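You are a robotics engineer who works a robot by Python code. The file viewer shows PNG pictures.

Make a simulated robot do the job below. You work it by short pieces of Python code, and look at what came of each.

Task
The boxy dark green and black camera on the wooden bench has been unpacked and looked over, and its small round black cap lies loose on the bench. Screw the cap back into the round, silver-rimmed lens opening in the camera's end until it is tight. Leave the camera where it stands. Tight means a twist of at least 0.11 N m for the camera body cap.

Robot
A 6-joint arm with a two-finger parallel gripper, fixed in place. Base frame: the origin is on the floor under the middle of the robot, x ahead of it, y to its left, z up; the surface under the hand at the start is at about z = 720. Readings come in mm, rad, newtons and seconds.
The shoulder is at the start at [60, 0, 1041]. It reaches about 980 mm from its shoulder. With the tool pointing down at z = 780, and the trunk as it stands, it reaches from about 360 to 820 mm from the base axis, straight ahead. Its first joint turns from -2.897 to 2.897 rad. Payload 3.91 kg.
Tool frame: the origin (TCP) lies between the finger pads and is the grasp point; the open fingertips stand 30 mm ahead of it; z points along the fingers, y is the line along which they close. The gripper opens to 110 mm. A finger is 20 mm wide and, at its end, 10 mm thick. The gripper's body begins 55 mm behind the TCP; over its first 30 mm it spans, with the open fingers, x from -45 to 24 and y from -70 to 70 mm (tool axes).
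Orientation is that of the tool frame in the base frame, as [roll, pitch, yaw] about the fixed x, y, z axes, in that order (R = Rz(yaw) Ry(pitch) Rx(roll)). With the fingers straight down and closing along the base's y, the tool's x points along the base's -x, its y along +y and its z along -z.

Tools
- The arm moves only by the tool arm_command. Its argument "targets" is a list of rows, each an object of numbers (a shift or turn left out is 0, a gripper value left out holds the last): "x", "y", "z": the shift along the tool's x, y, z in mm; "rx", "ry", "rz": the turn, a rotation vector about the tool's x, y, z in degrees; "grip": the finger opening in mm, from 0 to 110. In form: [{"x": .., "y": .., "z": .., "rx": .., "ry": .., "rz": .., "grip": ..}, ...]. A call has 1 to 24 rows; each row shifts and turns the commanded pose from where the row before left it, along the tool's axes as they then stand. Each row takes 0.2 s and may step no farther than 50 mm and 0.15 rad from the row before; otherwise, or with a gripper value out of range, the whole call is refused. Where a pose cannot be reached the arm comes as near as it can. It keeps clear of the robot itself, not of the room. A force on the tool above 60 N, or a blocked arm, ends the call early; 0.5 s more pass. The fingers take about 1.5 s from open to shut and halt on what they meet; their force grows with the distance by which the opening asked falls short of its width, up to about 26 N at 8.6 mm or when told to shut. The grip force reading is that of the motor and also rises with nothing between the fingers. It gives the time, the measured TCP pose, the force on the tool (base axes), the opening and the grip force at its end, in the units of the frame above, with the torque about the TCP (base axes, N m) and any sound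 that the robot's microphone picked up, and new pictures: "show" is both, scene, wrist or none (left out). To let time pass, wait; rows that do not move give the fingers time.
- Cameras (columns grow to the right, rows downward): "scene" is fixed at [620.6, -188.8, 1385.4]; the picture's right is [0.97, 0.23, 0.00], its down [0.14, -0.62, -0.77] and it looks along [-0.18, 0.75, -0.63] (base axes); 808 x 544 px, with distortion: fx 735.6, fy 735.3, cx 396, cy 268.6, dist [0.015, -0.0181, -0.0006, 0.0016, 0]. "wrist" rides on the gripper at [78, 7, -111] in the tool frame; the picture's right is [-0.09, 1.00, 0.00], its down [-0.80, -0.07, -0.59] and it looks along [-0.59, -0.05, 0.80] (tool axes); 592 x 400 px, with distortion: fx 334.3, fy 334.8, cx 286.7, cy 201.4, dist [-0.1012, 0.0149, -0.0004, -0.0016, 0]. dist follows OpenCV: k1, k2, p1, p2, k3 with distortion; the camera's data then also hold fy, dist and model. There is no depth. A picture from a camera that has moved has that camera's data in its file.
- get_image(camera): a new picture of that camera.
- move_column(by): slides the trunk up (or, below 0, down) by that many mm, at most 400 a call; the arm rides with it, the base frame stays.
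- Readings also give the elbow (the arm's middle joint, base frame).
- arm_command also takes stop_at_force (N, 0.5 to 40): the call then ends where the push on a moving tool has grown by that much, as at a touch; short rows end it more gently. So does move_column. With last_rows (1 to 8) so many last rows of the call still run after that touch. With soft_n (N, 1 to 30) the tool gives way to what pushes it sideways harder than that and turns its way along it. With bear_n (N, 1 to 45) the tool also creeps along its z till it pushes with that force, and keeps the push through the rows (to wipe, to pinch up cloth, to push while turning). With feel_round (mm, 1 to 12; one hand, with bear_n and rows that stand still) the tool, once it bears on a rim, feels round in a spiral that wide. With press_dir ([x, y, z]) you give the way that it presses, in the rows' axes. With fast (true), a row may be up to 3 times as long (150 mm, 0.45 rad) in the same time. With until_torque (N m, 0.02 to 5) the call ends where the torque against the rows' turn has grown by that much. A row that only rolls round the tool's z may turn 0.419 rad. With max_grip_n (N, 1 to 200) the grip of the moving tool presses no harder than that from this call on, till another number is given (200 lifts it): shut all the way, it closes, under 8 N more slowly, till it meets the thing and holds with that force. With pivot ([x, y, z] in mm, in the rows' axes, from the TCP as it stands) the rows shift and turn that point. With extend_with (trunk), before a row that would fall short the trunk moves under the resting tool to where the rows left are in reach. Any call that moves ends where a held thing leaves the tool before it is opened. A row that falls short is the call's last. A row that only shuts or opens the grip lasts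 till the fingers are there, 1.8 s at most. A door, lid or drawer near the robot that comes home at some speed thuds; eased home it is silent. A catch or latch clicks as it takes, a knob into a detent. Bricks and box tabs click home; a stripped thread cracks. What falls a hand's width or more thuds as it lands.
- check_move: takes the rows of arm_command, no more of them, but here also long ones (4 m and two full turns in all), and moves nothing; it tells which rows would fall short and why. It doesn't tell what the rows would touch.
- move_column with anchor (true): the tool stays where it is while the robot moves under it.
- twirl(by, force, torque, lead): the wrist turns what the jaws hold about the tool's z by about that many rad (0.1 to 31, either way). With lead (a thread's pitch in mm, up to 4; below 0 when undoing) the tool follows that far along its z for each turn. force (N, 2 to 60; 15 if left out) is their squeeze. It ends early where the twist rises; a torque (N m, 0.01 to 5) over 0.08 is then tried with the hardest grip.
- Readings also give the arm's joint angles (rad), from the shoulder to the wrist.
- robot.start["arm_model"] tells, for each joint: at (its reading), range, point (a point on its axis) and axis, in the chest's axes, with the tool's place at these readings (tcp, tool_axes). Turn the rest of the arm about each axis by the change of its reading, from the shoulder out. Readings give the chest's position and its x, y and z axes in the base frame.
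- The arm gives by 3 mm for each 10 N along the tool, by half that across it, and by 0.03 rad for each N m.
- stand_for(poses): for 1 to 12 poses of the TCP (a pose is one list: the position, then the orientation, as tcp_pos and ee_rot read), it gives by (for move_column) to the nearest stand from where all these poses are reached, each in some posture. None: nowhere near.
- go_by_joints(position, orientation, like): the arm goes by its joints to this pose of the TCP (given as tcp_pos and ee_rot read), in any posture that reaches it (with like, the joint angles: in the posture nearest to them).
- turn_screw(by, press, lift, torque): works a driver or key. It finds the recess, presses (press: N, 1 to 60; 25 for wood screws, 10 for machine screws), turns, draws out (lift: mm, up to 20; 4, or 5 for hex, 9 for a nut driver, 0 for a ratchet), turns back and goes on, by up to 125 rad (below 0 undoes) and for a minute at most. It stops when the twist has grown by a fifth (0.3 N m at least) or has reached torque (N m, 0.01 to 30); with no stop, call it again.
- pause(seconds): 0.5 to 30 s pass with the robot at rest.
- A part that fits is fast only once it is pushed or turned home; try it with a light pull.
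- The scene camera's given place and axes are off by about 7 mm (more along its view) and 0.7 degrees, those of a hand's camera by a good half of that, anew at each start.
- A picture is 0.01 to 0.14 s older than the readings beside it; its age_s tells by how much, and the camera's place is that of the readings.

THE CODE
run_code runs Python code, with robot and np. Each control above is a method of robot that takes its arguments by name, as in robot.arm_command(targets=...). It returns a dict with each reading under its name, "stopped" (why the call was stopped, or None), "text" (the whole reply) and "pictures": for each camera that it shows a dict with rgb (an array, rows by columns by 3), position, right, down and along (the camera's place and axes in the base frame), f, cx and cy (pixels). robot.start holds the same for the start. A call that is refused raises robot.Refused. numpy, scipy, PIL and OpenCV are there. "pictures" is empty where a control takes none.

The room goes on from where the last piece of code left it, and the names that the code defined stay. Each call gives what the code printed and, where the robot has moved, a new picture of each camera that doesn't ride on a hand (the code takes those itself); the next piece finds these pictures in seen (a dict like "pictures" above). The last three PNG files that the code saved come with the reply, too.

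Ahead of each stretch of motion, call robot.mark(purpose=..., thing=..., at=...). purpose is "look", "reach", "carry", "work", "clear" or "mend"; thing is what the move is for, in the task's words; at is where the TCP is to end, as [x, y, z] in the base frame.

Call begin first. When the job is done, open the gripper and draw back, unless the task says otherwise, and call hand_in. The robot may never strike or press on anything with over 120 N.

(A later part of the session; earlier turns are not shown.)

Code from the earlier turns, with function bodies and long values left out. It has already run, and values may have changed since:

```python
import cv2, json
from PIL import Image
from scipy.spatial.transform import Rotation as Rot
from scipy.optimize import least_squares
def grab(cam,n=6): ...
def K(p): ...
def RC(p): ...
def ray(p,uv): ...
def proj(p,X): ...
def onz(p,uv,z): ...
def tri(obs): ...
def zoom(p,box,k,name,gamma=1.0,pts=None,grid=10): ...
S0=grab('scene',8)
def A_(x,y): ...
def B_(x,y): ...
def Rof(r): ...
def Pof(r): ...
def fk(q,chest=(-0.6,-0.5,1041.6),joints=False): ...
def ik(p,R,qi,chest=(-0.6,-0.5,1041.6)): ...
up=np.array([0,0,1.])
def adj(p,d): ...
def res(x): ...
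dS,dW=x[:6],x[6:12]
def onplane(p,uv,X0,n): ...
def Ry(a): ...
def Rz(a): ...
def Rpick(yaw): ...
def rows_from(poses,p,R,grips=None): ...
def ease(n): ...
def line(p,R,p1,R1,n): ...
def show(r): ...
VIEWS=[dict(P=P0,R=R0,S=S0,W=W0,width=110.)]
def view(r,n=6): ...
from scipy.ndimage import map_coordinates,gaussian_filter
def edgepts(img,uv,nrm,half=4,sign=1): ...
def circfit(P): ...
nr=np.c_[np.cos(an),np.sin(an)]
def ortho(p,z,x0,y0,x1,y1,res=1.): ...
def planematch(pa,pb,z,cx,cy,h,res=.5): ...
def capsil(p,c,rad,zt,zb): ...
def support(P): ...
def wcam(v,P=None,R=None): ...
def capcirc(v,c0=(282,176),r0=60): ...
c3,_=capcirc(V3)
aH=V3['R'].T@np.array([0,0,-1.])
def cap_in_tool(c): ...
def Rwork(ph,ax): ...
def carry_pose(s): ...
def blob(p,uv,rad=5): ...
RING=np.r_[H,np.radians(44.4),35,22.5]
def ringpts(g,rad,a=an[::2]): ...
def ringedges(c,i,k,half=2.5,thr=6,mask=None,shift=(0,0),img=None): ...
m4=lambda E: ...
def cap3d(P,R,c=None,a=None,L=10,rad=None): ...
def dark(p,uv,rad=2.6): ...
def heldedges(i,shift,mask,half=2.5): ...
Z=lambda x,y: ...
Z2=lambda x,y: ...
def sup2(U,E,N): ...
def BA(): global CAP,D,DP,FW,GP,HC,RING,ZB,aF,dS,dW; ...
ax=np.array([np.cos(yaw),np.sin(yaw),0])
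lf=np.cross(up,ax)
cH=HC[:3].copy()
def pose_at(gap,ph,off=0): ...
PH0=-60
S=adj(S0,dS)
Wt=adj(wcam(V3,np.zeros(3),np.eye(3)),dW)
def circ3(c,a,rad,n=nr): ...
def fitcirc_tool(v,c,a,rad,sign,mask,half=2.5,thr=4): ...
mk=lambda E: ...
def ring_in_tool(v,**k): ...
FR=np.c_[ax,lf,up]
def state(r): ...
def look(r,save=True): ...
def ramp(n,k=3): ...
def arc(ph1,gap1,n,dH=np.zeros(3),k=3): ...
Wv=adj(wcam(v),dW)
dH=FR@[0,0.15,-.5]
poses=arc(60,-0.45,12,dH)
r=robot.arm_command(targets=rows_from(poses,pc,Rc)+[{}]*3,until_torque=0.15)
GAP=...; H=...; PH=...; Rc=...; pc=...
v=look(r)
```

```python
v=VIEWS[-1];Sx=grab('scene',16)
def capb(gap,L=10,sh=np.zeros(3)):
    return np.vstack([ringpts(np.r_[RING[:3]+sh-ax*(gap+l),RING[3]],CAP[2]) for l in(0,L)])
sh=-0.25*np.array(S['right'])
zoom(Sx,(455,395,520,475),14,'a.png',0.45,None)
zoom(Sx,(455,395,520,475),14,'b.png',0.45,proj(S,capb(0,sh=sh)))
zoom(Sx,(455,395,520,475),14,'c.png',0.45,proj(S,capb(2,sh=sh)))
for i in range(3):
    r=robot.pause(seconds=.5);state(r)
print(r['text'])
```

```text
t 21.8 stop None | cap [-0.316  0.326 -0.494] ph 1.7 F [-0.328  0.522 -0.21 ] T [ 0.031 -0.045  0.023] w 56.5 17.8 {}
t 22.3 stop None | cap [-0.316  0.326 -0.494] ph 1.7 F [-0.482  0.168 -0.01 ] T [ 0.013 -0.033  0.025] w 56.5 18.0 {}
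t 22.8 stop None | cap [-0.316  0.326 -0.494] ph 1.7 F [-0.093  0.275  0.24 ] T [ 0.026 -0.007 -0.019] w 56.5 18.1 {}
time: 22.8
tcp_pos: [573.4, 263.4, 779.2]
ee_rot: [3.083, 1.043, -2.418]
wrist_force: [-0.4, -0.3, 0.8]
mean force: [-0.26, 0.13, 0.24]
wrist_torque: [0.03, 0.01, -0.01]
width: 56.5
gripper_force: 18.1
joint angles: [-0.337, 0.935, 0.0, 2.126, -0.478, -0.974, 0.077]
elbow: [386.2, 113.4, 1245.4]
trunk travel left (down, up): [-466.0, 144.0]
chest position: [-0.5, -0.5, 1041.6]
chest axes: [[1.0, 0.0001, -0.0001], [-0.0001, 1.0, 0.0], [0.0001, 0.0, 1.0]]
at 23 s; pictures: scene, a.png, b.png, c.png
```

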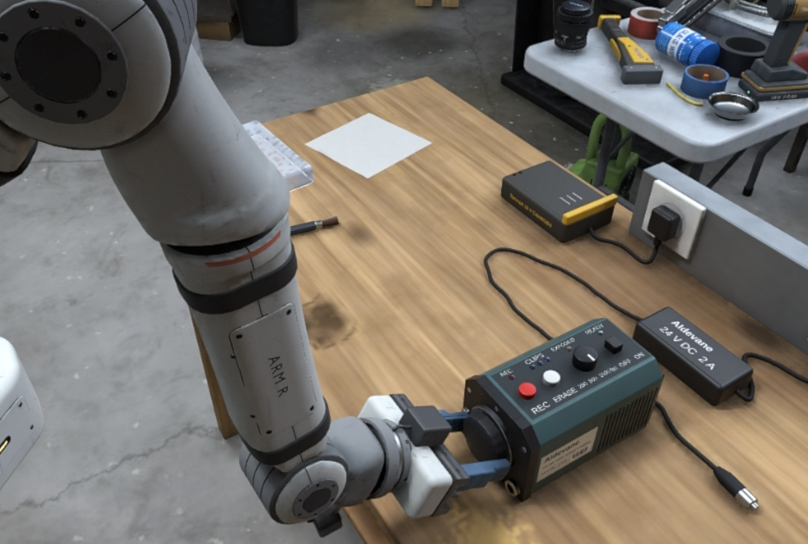

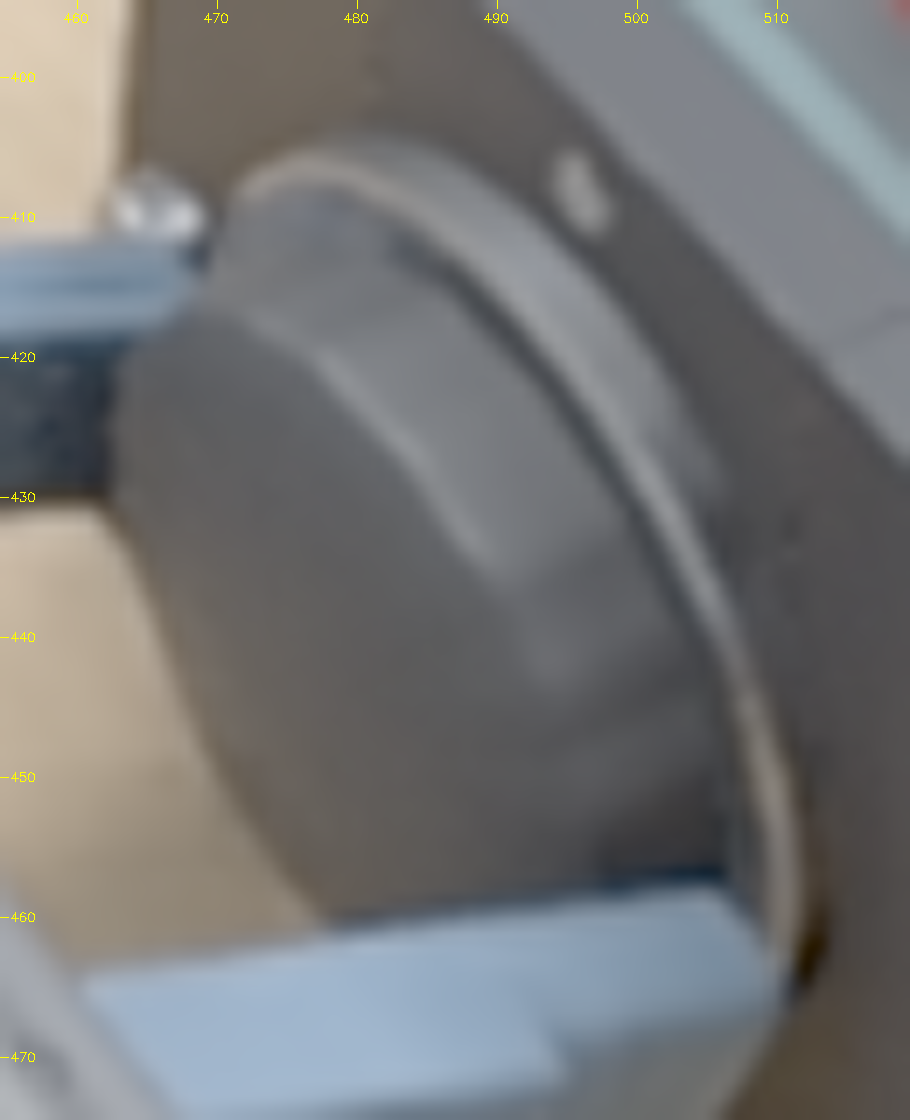

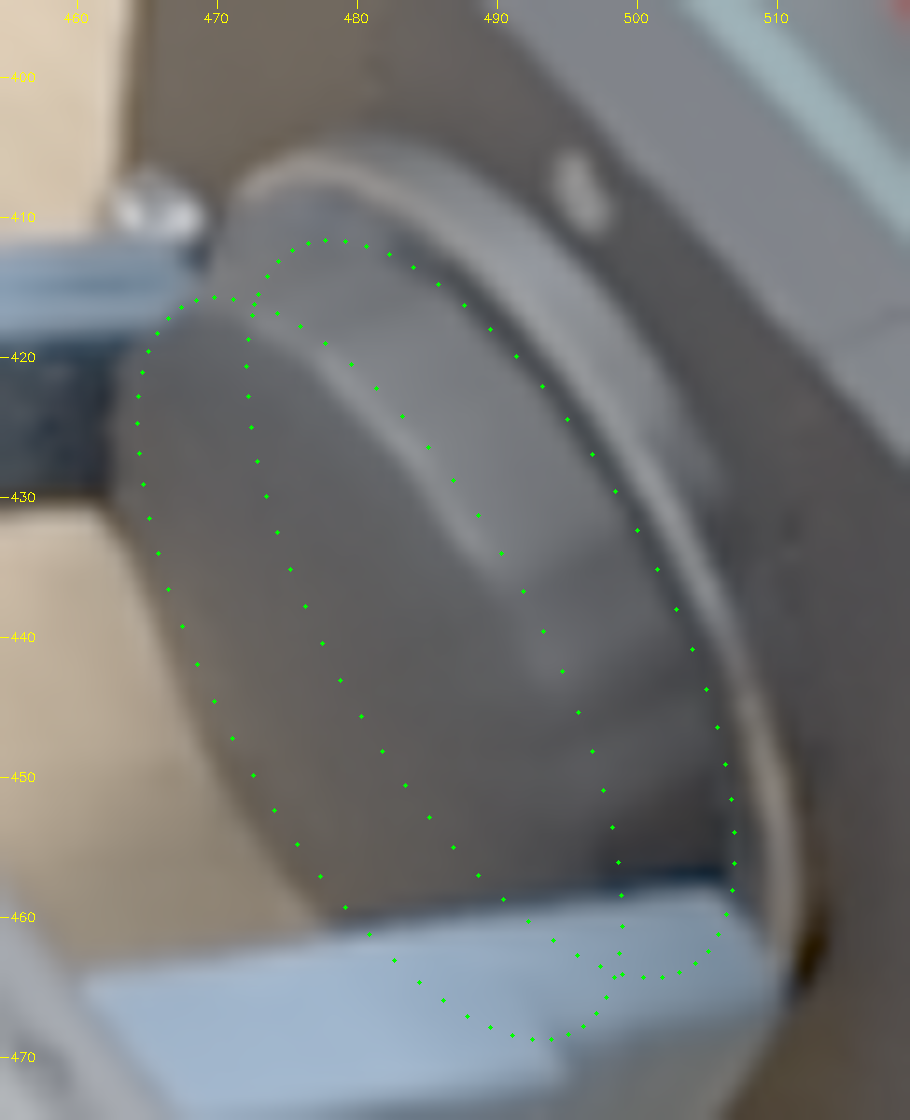

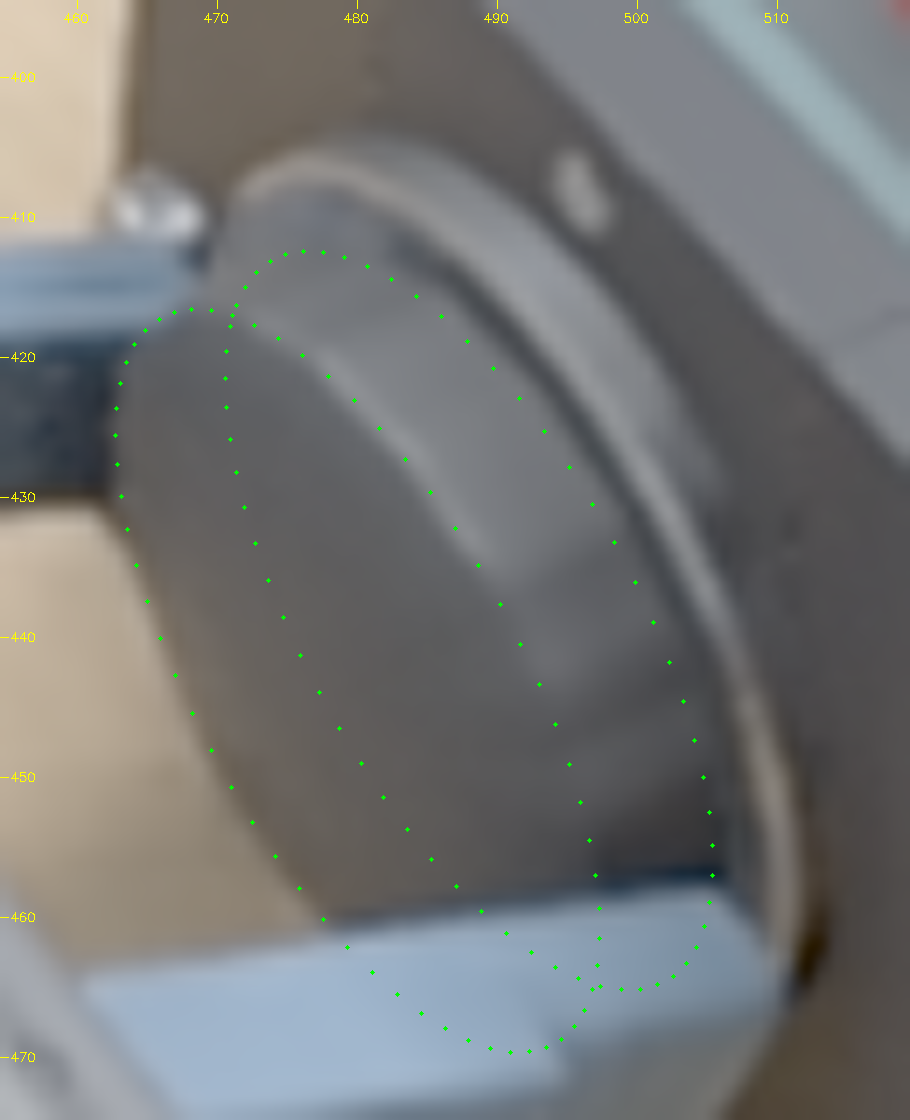

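```python
def knurl(v,c=None):
    c=c3 if c is None else c
    a=np.radians(np.arange(205,335,1.));n=np.c_[np.cos(a),np.sin(a)]
    E,st=edgepts(v['W']['rgb'].mean(2),c[:2]+c[2]*n,n,2.);rr=np.linalg.norm(E-c[:2],axis=1);rr=rr-np.polyval(np.polyfit(a,rr,3),a)
    z=(rr*np.exp(-20j*a)).mean();return round(-np.degrees(np.angle(z))/20,2),round(abs(z),2)
print([knurl(u) for u in VIEWS[3:]])
def turn(degs,lead=1.5,push=0,**k):
    rows=[]
    for d in degs:
        Rr=Rot.from_rotvec(aH*np.radians(d));t=cH-Rr.apply(cH)+aH*(lead*d/360+push*d/sum(degs))
        rows.append(dict(zip(('x','y','z','rx','ry','rz'),map(float,np.r_[t,aH*d]))))
    return robot.arm_command(targets=rows,**k)
def twist(r):
    P,R=Pof(r),Rof(r);c=P+R@(cH+10*aH);F=np.array(r.get('mean force',r['wrist_force']))
    return -(np.array(r['wrist_torque'])+np.cross((P-c)/1000,F))@ax
robot.mark(purpose='work',thing='small round black cap',at=list(map(float,pose_at(0,60)[0])))
for i in range(3):
    r=turn([1,1,1],push=.15);state(r)
    if twist(r)>0.13 or r['stopped']: break
v=look(r);print(knurl(v))
```

```text
[(np.float64(7.24), np.float64(0.01)), (np.float64(2.89), np.float64(0.01)), (np.float64(-1.13), np.float64(0.01)), (np.float64(0.75), np.float64(0.02)), (np.float64(1.01), np.float64(0.01)), (np.float64(-1.69), np.float64(0.01)), (np.float64(-6.57), np.float64(0.03))]
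t 23.6 stop None | cap [-0.357  0.531 -0.471] ph 3.9 F [-0.084  3.04   0.6  ] T [-0.636  0.086 -0.137] w 56.5 18.1 {}
ring - cap underside [2.746 0.061 0.392] 0.27 81
camera shift px [-0.236 -0.077] rot 0.057183333
(np.float64(-6.54), np.float64(0.03))
at 24 s; pictures: scene, a.png, b.png
```

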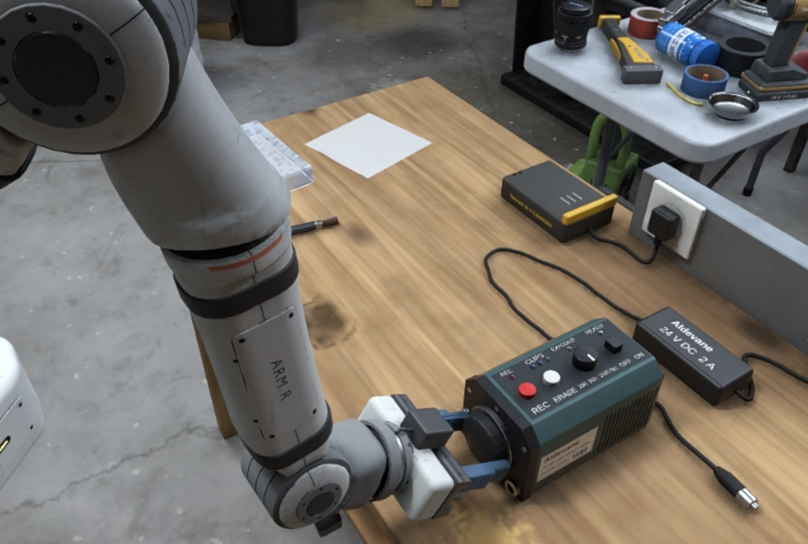

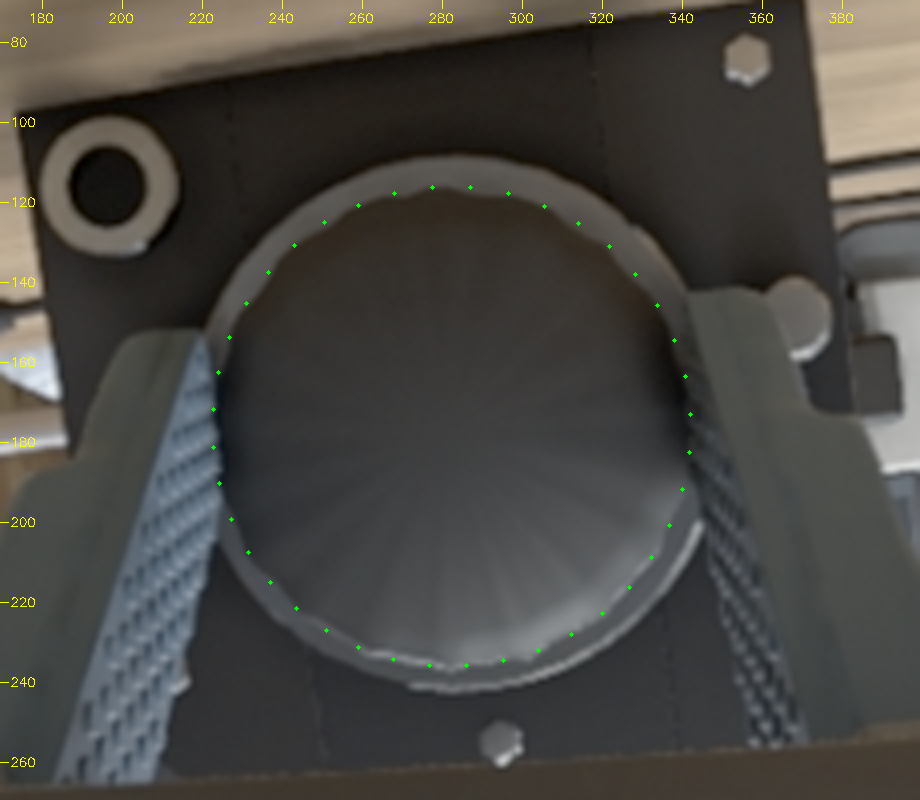

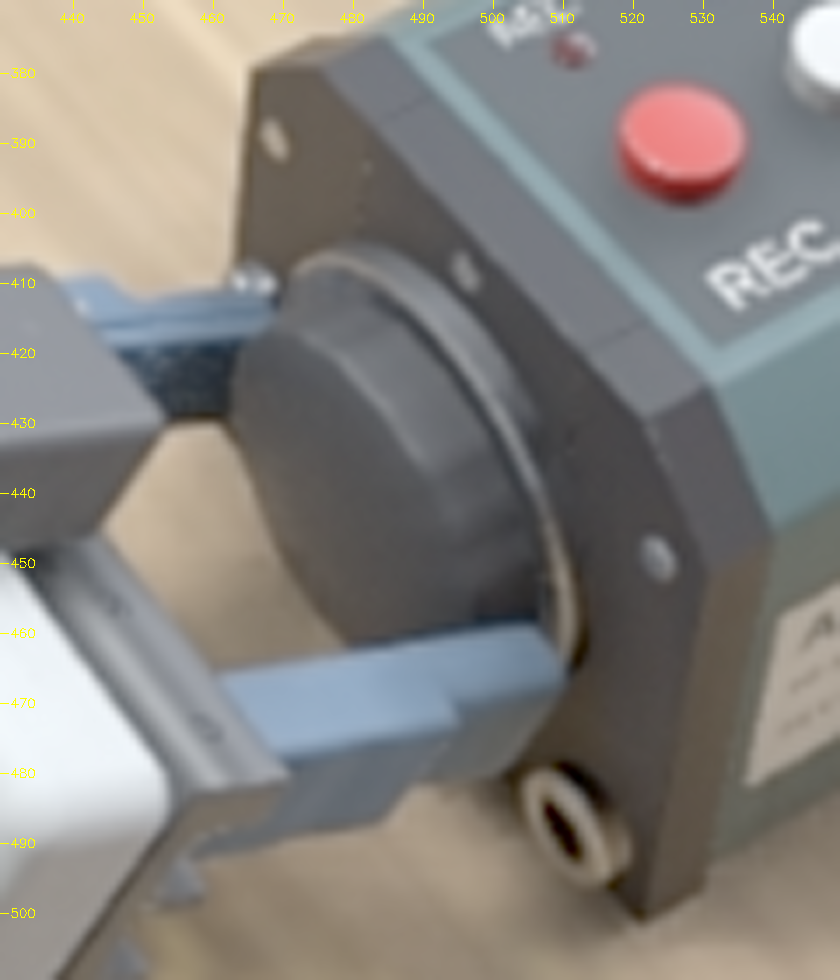

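```python
print(r['text'])
def prof(v,a0=205,a1=335):
    a=np.radians(np.arange(a0,a1,.5));n=np.c_[np.cos(a),np.sin(a)]
    E,st=edgepts(v['W']['rgb'].mean(2),c3[:2]+c3[2]*n,n,2.);rr=np.linalg.norm(E-c3[:2],axis=1);return a,rr
a,rr=prof(VIEWS[3]);rr=rr-rr.mean();print([(k,round(abs((rr*np.exp(-1j*k*a)).mean()),2)) for k in range(14,26)])
def knurl(v,k=17):
    a,rr=prof(v);m=rr.mean();rr=rr-np.polyval(np.polyfit(a,rr,2),a);z=(rr*np.exp(-1j*k*(a-a.mean()))).mean();return float(round(-np.degrees(np.angle(z))/k,2)),float(round(abs(z),2)),float(round(m,2))
for i,u in enumerate(VIEWS):
    if i>=3: print(i,knurl(u),u.get('rt'))
Sx=grab('scene',16);Wx=grab('wrist',16)
zoom(Sx,(240,330,560,544),4,'a.png',0.6,grid=20)
zoom(Wx,(0,0,592,400),2,'b.png',0.5,grid=50)
zoom(Wx,(195,90,385,260),7,'c.png',0.45,grid=20)
```

```text
time: 23.6
tcp_pos: [573.6, 263.1, 779.1]
ee_rot: [3.006, 1.043, -2.478]
wrist_force: [-2.2, 2.1, 0.6]
wrist_torque: [-0.48, -0.38, -0.04]
width: 56.5
gripper_force: 18.1
joint angles: [-0.328, 0.939, 0.0, 2.119, -0.515, -0.972, 0.126]
elbow: [387.5, 110.0, 1250.0]
joints allow a turn about the tool's z of: [2.793, -3.142]
trunk travel left (down, up): [-466.0, 144.0]
chest position: [-0.8, -0.4, 1041.6]
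chest axes: [[1.0, 0.0, 0.0001], [0.0, 1.0, -0.0002], [-0.0001, 0.0002, 1.0]]
[(14, np.float64(0.06)), (15, np.float64(0.05)), (16, np.float64(0.2)), (17, np.float64(0.32)), (18, np.float64(0.3)), (19, np.float64(0.15)), (20, np.float64(0.01)), (21, np.float64(0.09)), (22, np.float64(0.06)), (23, np.float64(0.08)), (24, np.float64(0.13)), (25, np.float64(0.11))]
3 (0.58, 0.32, 59.72) None
4 (0.62, 0.25, 59.11) None
5 (0.63, 0.31, 59.57) None
6 (0.75, 0.31, 59.67) None
7 (0.78, 0.31, 59.67) [-9.695 -0.11  34.567]
8 (0.71, 0.3, 59.54) [-9.523  0.205 34.225]
9 (-1.29, 0.31, 59.32) [-9.725  0.13  34.271]
10 (-1.33, 0.3, 59.29) [-9.735  0.163 34.192]
at 24 s; pictures: a.png, b.png, c.png
```

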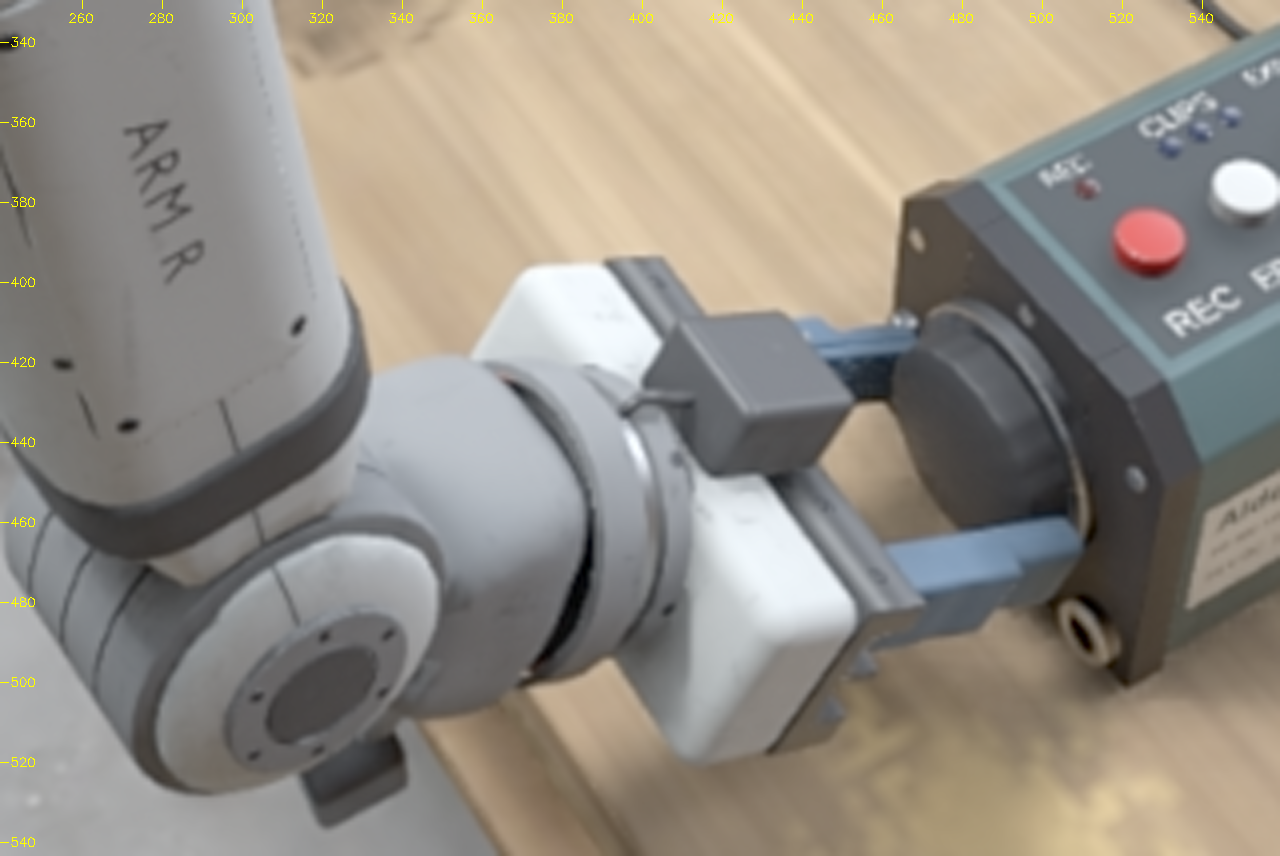

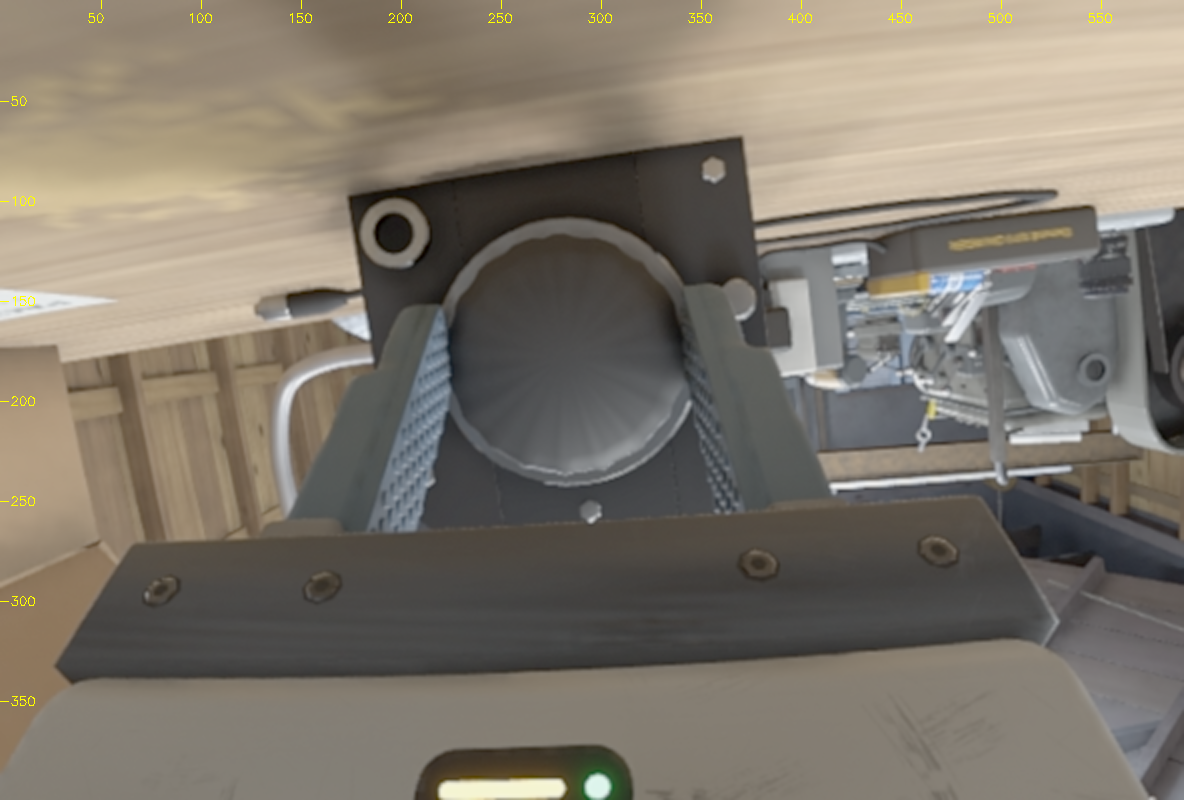

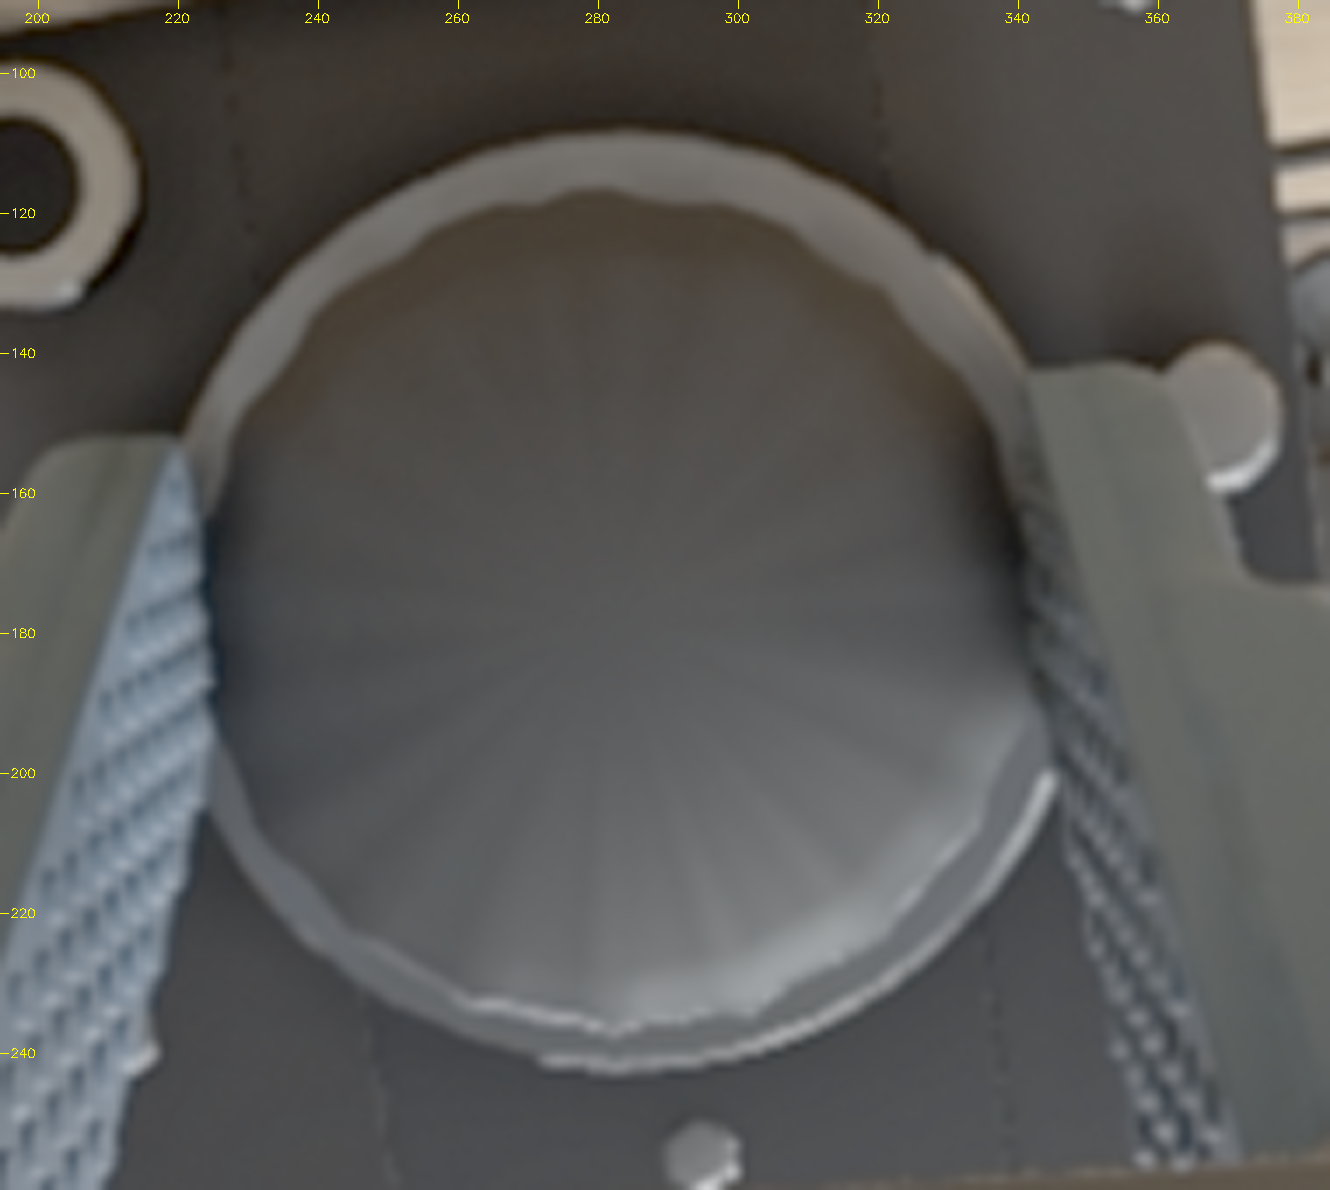

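```python
import matplotlib
```

```text
Traceback (most recent call last):
  File "code31", line 2, in <module>
    import matplotlib
ModuleNotFoundError: No module named 'matplotlib'
at 24 s; pictures: none, as the robot has not moved
```

```python
def unwrap(p,rad,a0,a1,shift):
    A=np.radians(np.arange(a0,a1,.25));G=np.arange(-18,10,.1)
    Q=RING[:3]+shift+G[:,None,None]*ax+rad*(np.cos(A)[None,:,None]*lf+np.sin(A)[None,:,None]*up)
    uv=proj(S,Q.reshape(-1,3)).reshape(len(G),len(A),2).astype(np.float32)
    im=cv2.remap(p['rgb'].astype(np.float32),uv[...,0],uv[...,1],cv2.INTER_CUBIC)
    o=(np.clip(im/170,0,1)**.6*255).astype(np.uint8).copy()
    for g in range(-16,10,2):
        y=int((g+18)*10);o[y,::12]=(0,255,0) if g else (255,0,0);cv2.putText(o,str(g),(0,y+4),0,.4,(255,255,0),1)
    return o
o=[unwrap(p,CAP[2],0,360,sh*k) for p,k in((S0,0),(VIEWS[5]['S'],0),(VIEWS[7]['S'],1),(Sx,1))]
Image.fromarray(np.vstack(o)).save('a.png')
```

```text
at 24 s; pictures: a.png
```

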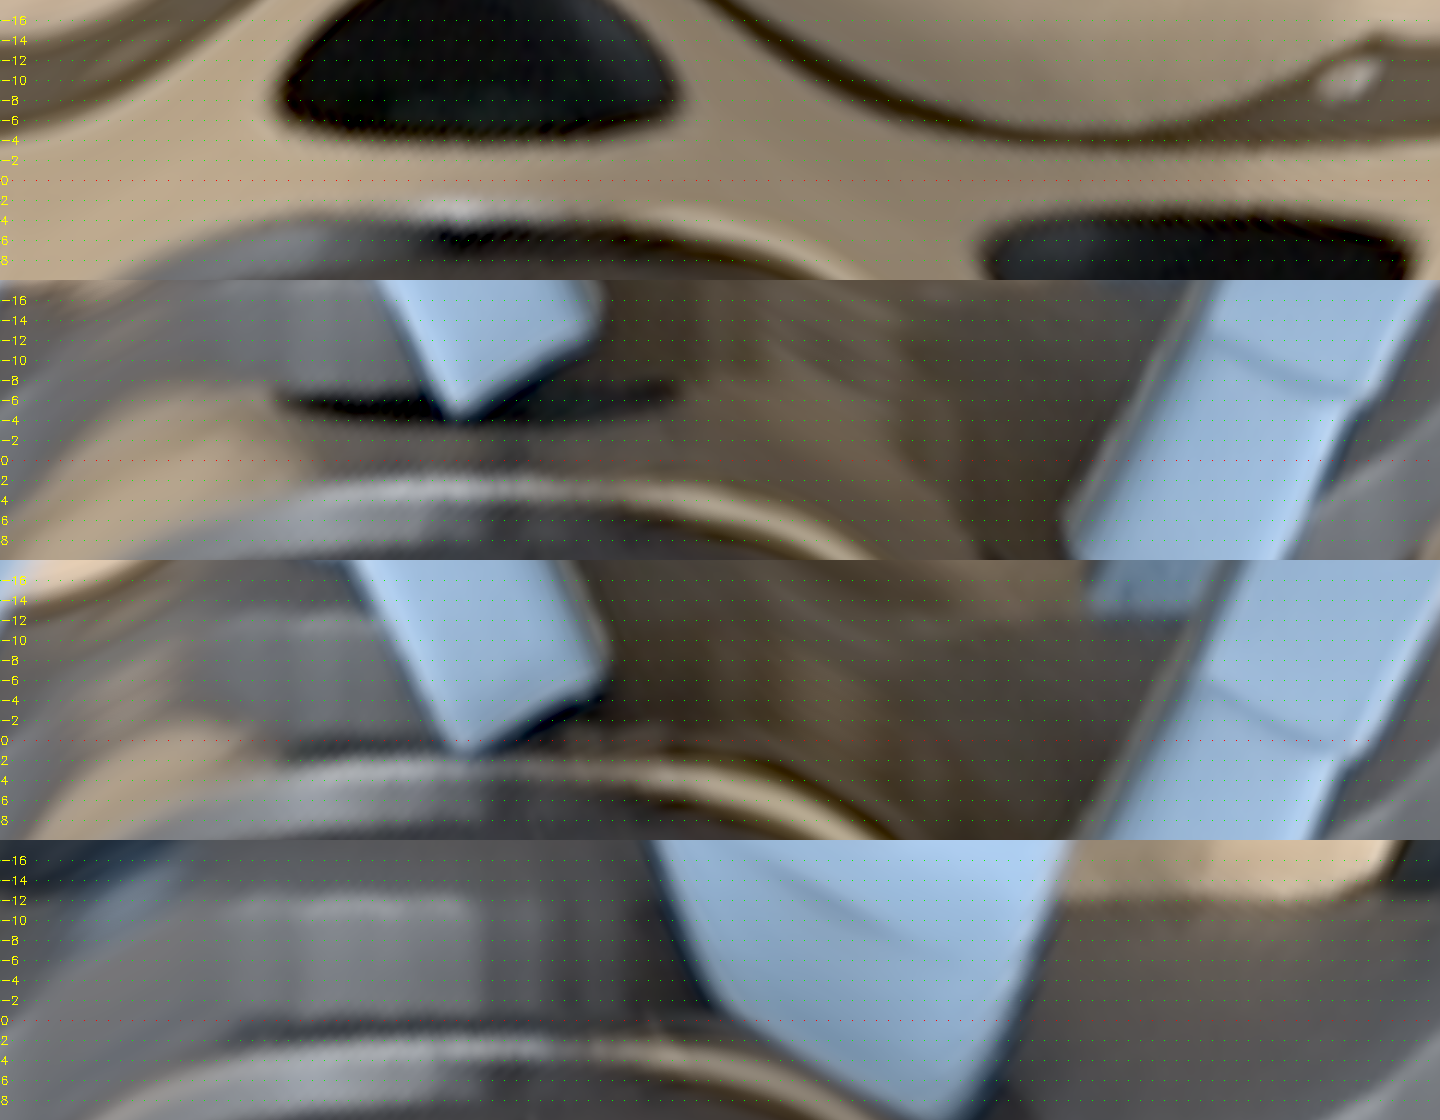

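```python
def axprof(p,a0,a1,shift,rad=None):
    rad=CAP[2] if rad is None else rad
    A=np.radians(np.arange(a0,a1,.5));G=np.arange(-22,8,.1)
    Q=RING[:3]+shift+G[:,None,None]*ax+rad*(np.cos(A)[None,:,None]*lf+np.sin(A)[None,:,None]*up)
    uv=proj(S,Q.reshape(-1,3)).reshape(len(G),len(A),2).astype(np.float32)
    return G,cv2.remap(p['rgb'].mean(2).astype(np.float32),uv[...,0],uv[...,1],cv2.INTER_CUBIC).mean(1)
def edge(G,y,lo,hi,sg):
    g=np.gradient(gaussian_filter(y,3))*sg;m=(G>lo)&(G<hi);return round(G[m][g[m].argmax()],2),round(float(g[m].max()*10),1)
for nm,p,k,o in(('7mm off',VIEWS[5]['S'],0,-6),('caught',VIEWS[6]['S'],1,0),('caught',VIEWS[7]['S'],1,0),('60',VIEWS[8]['S'],1,0),('now',Sx,1,0)):
    G,y=axprof(p,76,92,sh*k);print(nm,'near top',edge(G,y,-15+o,-10+o,1),'bottom',edge(G,y,-3+o,1+o,-1),'ring rim',edge(G,y,0,4,1),end=' ')
    G,y2=axprof(p,250,268,sh*k) if nm in('7mm off','caught') else axprof(p,275,330,sh*k);print('far top',edge(G,y2,-15+o,-10+o,-1))
    print('   ',y[160:270:5].round())
for a0 in range(60,150,15):
    G,y=axprof(Sx,a0,a0+15,sh);print(a0,edge(G,y,-15,-10,1),edge(G,y,-3,1,-1),edge(G,y,0,5,1))
```

```text
7mm off near top (np.float64(-18.9), 17.0) bottom (np.float64(-6.9), 22.5) ring rim (np.float64(2.4), 26.8) far top (np.float64(-18.2), 6.8)
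    [ 5.  1.  3.  8. 16. 24. 30. 32. 33. 33. 34. 34. 34. 33. 34. 39. 50. 64.
 76. 83. 83. 79.]
caught near top (np.float64(-12.7), 16.2) bottom (np.float64(-0.7), 12.3) ring rim (np.float64(2.2), 37.1) far top (np.float64(-12.1), 3.7)
    [44. 44. 43. 43. 42. 42. 42. 42. 40. 36. 31. 24. 19. 16. 17. 27. 43. 63.
 78. 86. 85. 80.]
caught near top (np.float64(-12.7), 16.6) bottom (np.float64(-0.7), 12.6) ring rim (np.float64(2.2), 37.7) far top (np.float64(-12.2), 4.2)
    [44. 44. 43. 43. 42. 42. 42. 42. 41. 37. 32. 26. 20. 16. 18. 27. 44. 64.
 80. 87. 86. 80.]
60 near top (np.float64(-12.5), 20.5) bottom (np.float64(-0.6), 16.9) ring rim (np.float64(2.3), 34.7) far top (np.float64(-12.5), 20.8)
    [54. 53. 53. 52. 52. 52. 52. 52. 51. 48. 42. 33. 25. 20. 19. 26. 40. 58.
 74. 83. 85. 83.]
now near top (np.float64(-12.4), 20.3) bottom (np.float64(-0.4), 17.1) ring rim (np.float64(2.3), 36.3) far top (np.float64(-12.5), 21.0)
    [55. 54. 54. 53. 53. 53. 53. 53. 52. 49. 44. 35. 26. 20. 19. 26. 41. 60.
 76. 85. 86. 83.]
60 (np.float64(-12.5), 12.2) (np.float64(-0.4), 10.3) (np.float64(3.1), 27.8)
75 (np.float64(-12.4), 19.9) (np.float64(-0.4), 16.8) (np.float64(2.4), 36.1)
90 (np.float64(-12.4), 20.0) (np.float64(-0.5), 17.1) (np.float64(1.9), 38.4)
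105 (np.float64(-12.4), 14.4) (np.float64(-0.6), 14.9) (np.float64(1.7), 34.6)
120 (np.float64(-12.2), 3.2) (np.float64(-0.7), 7.4) (np.float64(1.7), 28.9)
135 (np.float64(-12.5), 0.6) (np.float64(-0.4), 2.3) (np.float64(1.9), 15.1)
at 24 s; pictures: none, as the robot has not moved
```

```python
r=robot.pause(seconds=.5);state(r);print(r['text'])
v=look(r,False);print(knurl(v))
```

```text
t 24.1 stop None | cap [-0.596  0.791 -0.067] ph 3.9 F [-0.192  1.838  0.69 ] T [-0.64   0.06  -0.058] w 56.5 18.0 {}
time: 24.1
tcp_pos: [573.2, 263.2, 779.6]
ee_rot: [3.007, 1.04, -2.48]
wrist_force: [-1.3, 1.1, 0.2]
mean force: [-1.43, 1.17, 0.69]
wrist_torque: [-0.47, -0.41, 0.0]
width: 56.5
gripper_force: 18.0
joint angles: [-0.328, 0.939, 0.0, 2.119, -0.515, -0.972, 0.126]
elbow: [387.5, 110.0, 1250.0]
trunk travel left (down, up): [-466.0, 144.0]
chest position: [-0.7, -0.4, 1041.6]
chest axes: [[1.0, 0.0, 0.0001], [0.0, 1.0, -0.0002], [-0.0001, 0.0002, 1.0]]
ring - cap underside [2.747 0.032 0.358] 0.27 81
camera shift px [-0.236 -0.076] rot 0.057530366
(-1.3, 0.3, 59.29)
at 24 s; pictures: scene
```

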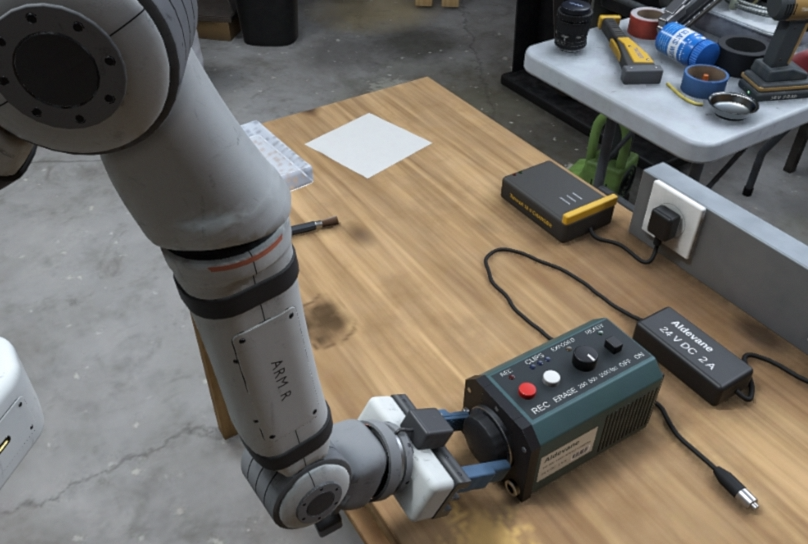

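```python
def edgef(G,y,lo,hi,sg):
    g=np.gradient(gaussian_filter(y,2))*sg;m=(G>lo)&(G<hi);i=np.where(m)[0][g[m].argmax()];k=(np.abs(G-G[i])<1.2);w_=np.clip(g[k]-.5*g[i],0,None);return round(float((G[k]*w_).sum()/w_.sum()),2)
def loc(a,b,box):
    x0,y0,x1,y1=box;f=lambda p:(lambda g:(g-gaussian_filter(g,3)).astype(np.float32))(np.sqrt(p['rgb'][y0:y1,x0:x1].mean(2)))
    return cv2.findTransformECC(f(a),f(b),np.eye(2,3,dtype=np.float32),cv2.MOTION_TRANSLATION,(3,100,1e-6),None,1)[1][:,2]
for i in(5,6,7,8,9,10,11):
    p=VIEWS[i]['S'];G,y=axprof(p,76,92,sh)
    print(i,edgef(G,y,-15,-10,1),edgef(G,y,-3,1,-1),edgef(G,y,0,4,1),[loc(VIEWS[5]['S'],p,b) for b in((515,378,540,402),(458,368,490,392),(535,425,600,485),(590,315,660,380))])
print(proj(S,H+ax)-proj(S,H))
# wrist: socket and stud centres
def circ_px(v,c,rad,sg,mask=None):
    for it in range(3):
        E,st=edgepts(v['W']['rgb'].mean(2),c+rad*nr,nr,2.5,sg);ok=st>6
        if mask is not None: ok&=mask(E)
        s=least_squares(lambda x:np.linalg.norm(E[ok]-x[:2],axis=1)-x[2],np.r_[c,rad],loss='soft_l1',f_scale=.2);c,rad=s.x[:2],s.x[2]
    return c,rad
for i in(5,6,7,8,9,10,11):
    v=VIEWS[i];Wv=adj(wcam(v),dW);a=v['R'].T@ax
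    c,rad=circ_px(v,proj(Wv,H+FR@[.4,-38.8,-36.9]),10,1);rt=ring_in_tool(v)[0]
    d1=ray(Wt,c);d2=rt-Wt['position'];print(i,c,round(rad,2),'distance',53.5/np.linalg.norm(d1/(d1@a)-d2/(d2@a)),d2@a)
```

```text
5 -9.3 0.26 2.59 [array([0., 0.], dtype=float32), array([-0.,  0.], dtype=float32), array([-0.,  0.], dtype=float32), array([0., 0.], dtype=float32)]
6 -12.77 -0.78 2.21 [array([-0.216,  0.178], dtype=float32), array([-0.269,  0.145], dtype=float32), array([-0.176,  0.139], dtype=float32), array([-0.199,  0.074], dtype=float32)]
7 -12.7 -0.7 2.21 [array([-0.202,  0.165], dtype=float32), array([-0.27 ,  0.131], dtype=float32), array([-0.177,  0.133], dtype=float32), array([-0.218,  0.087], dtype=float32)]
8 -12.52 -0.56 2.34 [array([-0.315,  0.05 ], dtype=float32), array([-0.277,  0.031], dtype=float32), array([-0.259,  0.058], dtype=float32), array([-0.217,  0.061], dtype=float32)]
9 -12.49 -0.51 2.32 [array([-0.301,  0.04 ], dtype=float32), array([-0.283,  0.018], dtype=float32), array([-0.282,  0.06 ], dtype=float32), array([-0.194,  0.045], dtype=float32)]
10 -12.49 -0.46 2.31 [array([-0.297,  0.052], dtype=float32), array([-0.27 ,  0.036], dtype=float32), array([-0.274,  0.058], dtype=float32), array([-0.215,  0.054], dtype=float32)]
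11 -12.48 -0.47 2.31 [array([-0.294,  0.046], dtype=float32), array([-0.28 ,  0.037], dtype=float32), array([-0.28 ,  0.063], dtype=float32), array([-0.19 ,  0.057], dtype=float32)]
[ 0.788 -0.425]
5 [296.328  71.285] 10.37 distance 173.9942900674686 178.01409081827416
6 [298.734  69.018] 10.75 distance 168.67682549621512 172.62957252951753
7 [298.729  69.034] 10.73 distance 168.68917008703784 172.62389968589352
8 [200.771 109.776] 10.33 distance 168.24979688703453 172.2443624148643
9 [198.577 112.835] 10.35 distance 167.93159207163677 172.39723038579473
10 [196.348 116.123] 10.33 distance 168.2460019072667 172.36464235944376
11 [196.306 116.131] 10.33 distance 168.05469260144187 172.3561023562119
at 24 s; pictures: none, as the robot has not moved
```

```python
def faceortho(v,res=.2,h=60):
    Wv=adj(wcam(v),dW);rt=ring_in_tool(v)[0];c=v['P']+v['R']@rt
    X,Y=np.meshgrid(np.arange(-h,h,res),np.arange(h,-h,-res));Q=c+ax*5-X[...,None]*lf+Y[...,None]*up
    uv=proj(Wv,Q.reshape(-1,3)).reshape(X.shape+(2,)).astype(np.float32)
    M=np.ones((400,592),np.uint8)
    cv2.fillPoly(M,[np.array([(194,147),(226,147),(230,200),(214,262),(369,256),(345,190),(336,137),(366,137),(376,168),(392,170),(420,245),(592,240),(592,400),(0,400),(0,262),(138,255),(168,184),(183,180)])],0)
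    cv2.circle(M,(282,176),72,0,-1)
    return cv2.remap(v['W']['rgb'].astype(np.float32),uv[...,0],uv[...,1],cv2.INTER_CUBIC),cv2.remap(M,uv[...,0],uv[...,1],cv2.INTER_NEAREST),(c-Wv['position'])@ax
FO={i:faceortho(VIEWS[i]) for i in(5,6,7,8,9,11)}
Image.fromarray(np.hstack([((FO[i][0].clip(0,255)/255)**.6*255*(.5+.5*FO[i][1][...,None])).astype(np.uint8) for i in(7,8)])).save('a.png')
for i,(o,m,d) in FO.items():
    g=o.mean(2);out=[]
    def side(pts,n):
        pts=np.array(pts,float);E,st=edgepts(gaussian_filter(g,1),pts,np.tile(n,(len(pts),1)),12,1)
        ok=(st>4)&(m[E[:,1].astype(int),E[:,0].astype(int)]>0);return E[ok]
    Rr=side([(560,y) for y in range(400,530,3)],[1.,0]);L=side([(40,y) for y in range(400,535,3)],[-1.,0]);Bm=side([(x,548) for x in range(60,540,3)],[0,1.])
    L2=L[L[:,1]>505];R2=Rr[Rr[:,1]>480]
    pr=np.polyfit(Rr[:,1],Rr[:,0],1);wd=np.mean(np.polyval(pr,L2[:,1])-L2[:,0])*.2
    print(i,round(d,2),len(L2),'width',round(wd,3),'-> ring distance',round((d+5)*106/wd-5,2))
```

```text
numpy/_core/fromnumeric.py:3860: RuntimeWarning: Mean of empty slice.
  return _methods._mean(a, axis=axis, dtype=dtype,
numpy/_core/_methods.py:144: RuntimeWarning: invalid value encountered in scalar divide
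  ret = ret.dtype.type(ret / rcount)
5 178.01 0 width nan -> ring distance nan
6 172.63 3 width 105.266 -> ring distance 173.87
7 172.62 3 width 105.228 -> ring distance 173.93
8 172.24 9 width 105.205 -> ring distance 173.58
9 172.4 9 width 105.359 -> ring distance 173.48
11 172.36 9 width 105.323 -> ring distance 173.5
at 24 s; pictures: a.png
```

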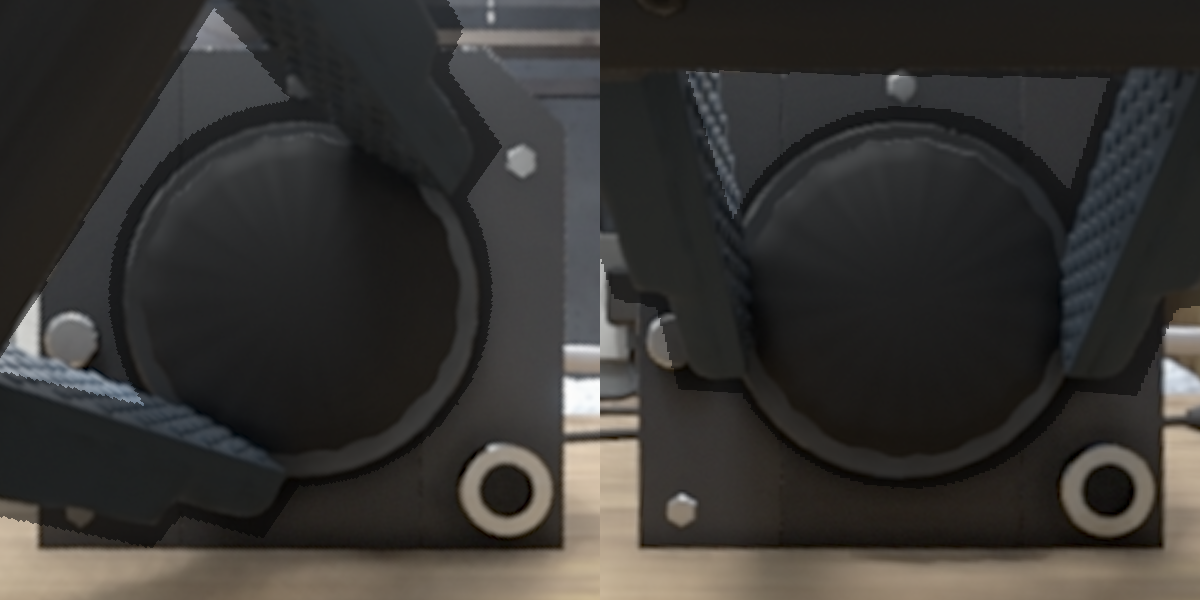

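```python
robot.mark(purpose='work',thing='small round black cap',at=list(map(float,Pof(r)-ax*1.0)))
d=-aH*0.5
r=robot.arm_command(targets=[dict(x=float(d[0]),y=float(d[1]),z=float(d[2]))]*2+[{}]*3);state(r)
v=look(r);print(knurl(v))
G,y=axprof(v['S'],76,92,sh);print(edgef(G,y,-15,-10,1),edgef(G,y,-3,1,-1),edgef(G,y,0,4,1))
```

```text
t 25.1 stop None | cap [-0.64   0.827  0.027] ph 3.9 F [1.965 0.263 1.42 ] T [-0.604  0.081  0.023] w 56.5 17.6 {}
ring - cap underside [2.724 0.019 0.371] 0.27 81
camera shift px [-0.237 -0.076] rot 0.057366196
(-1.29, 0.3, 59.29)
-12.48 -0.49 2.31
at 25 s; pictures: scene, a.png, b.png
```

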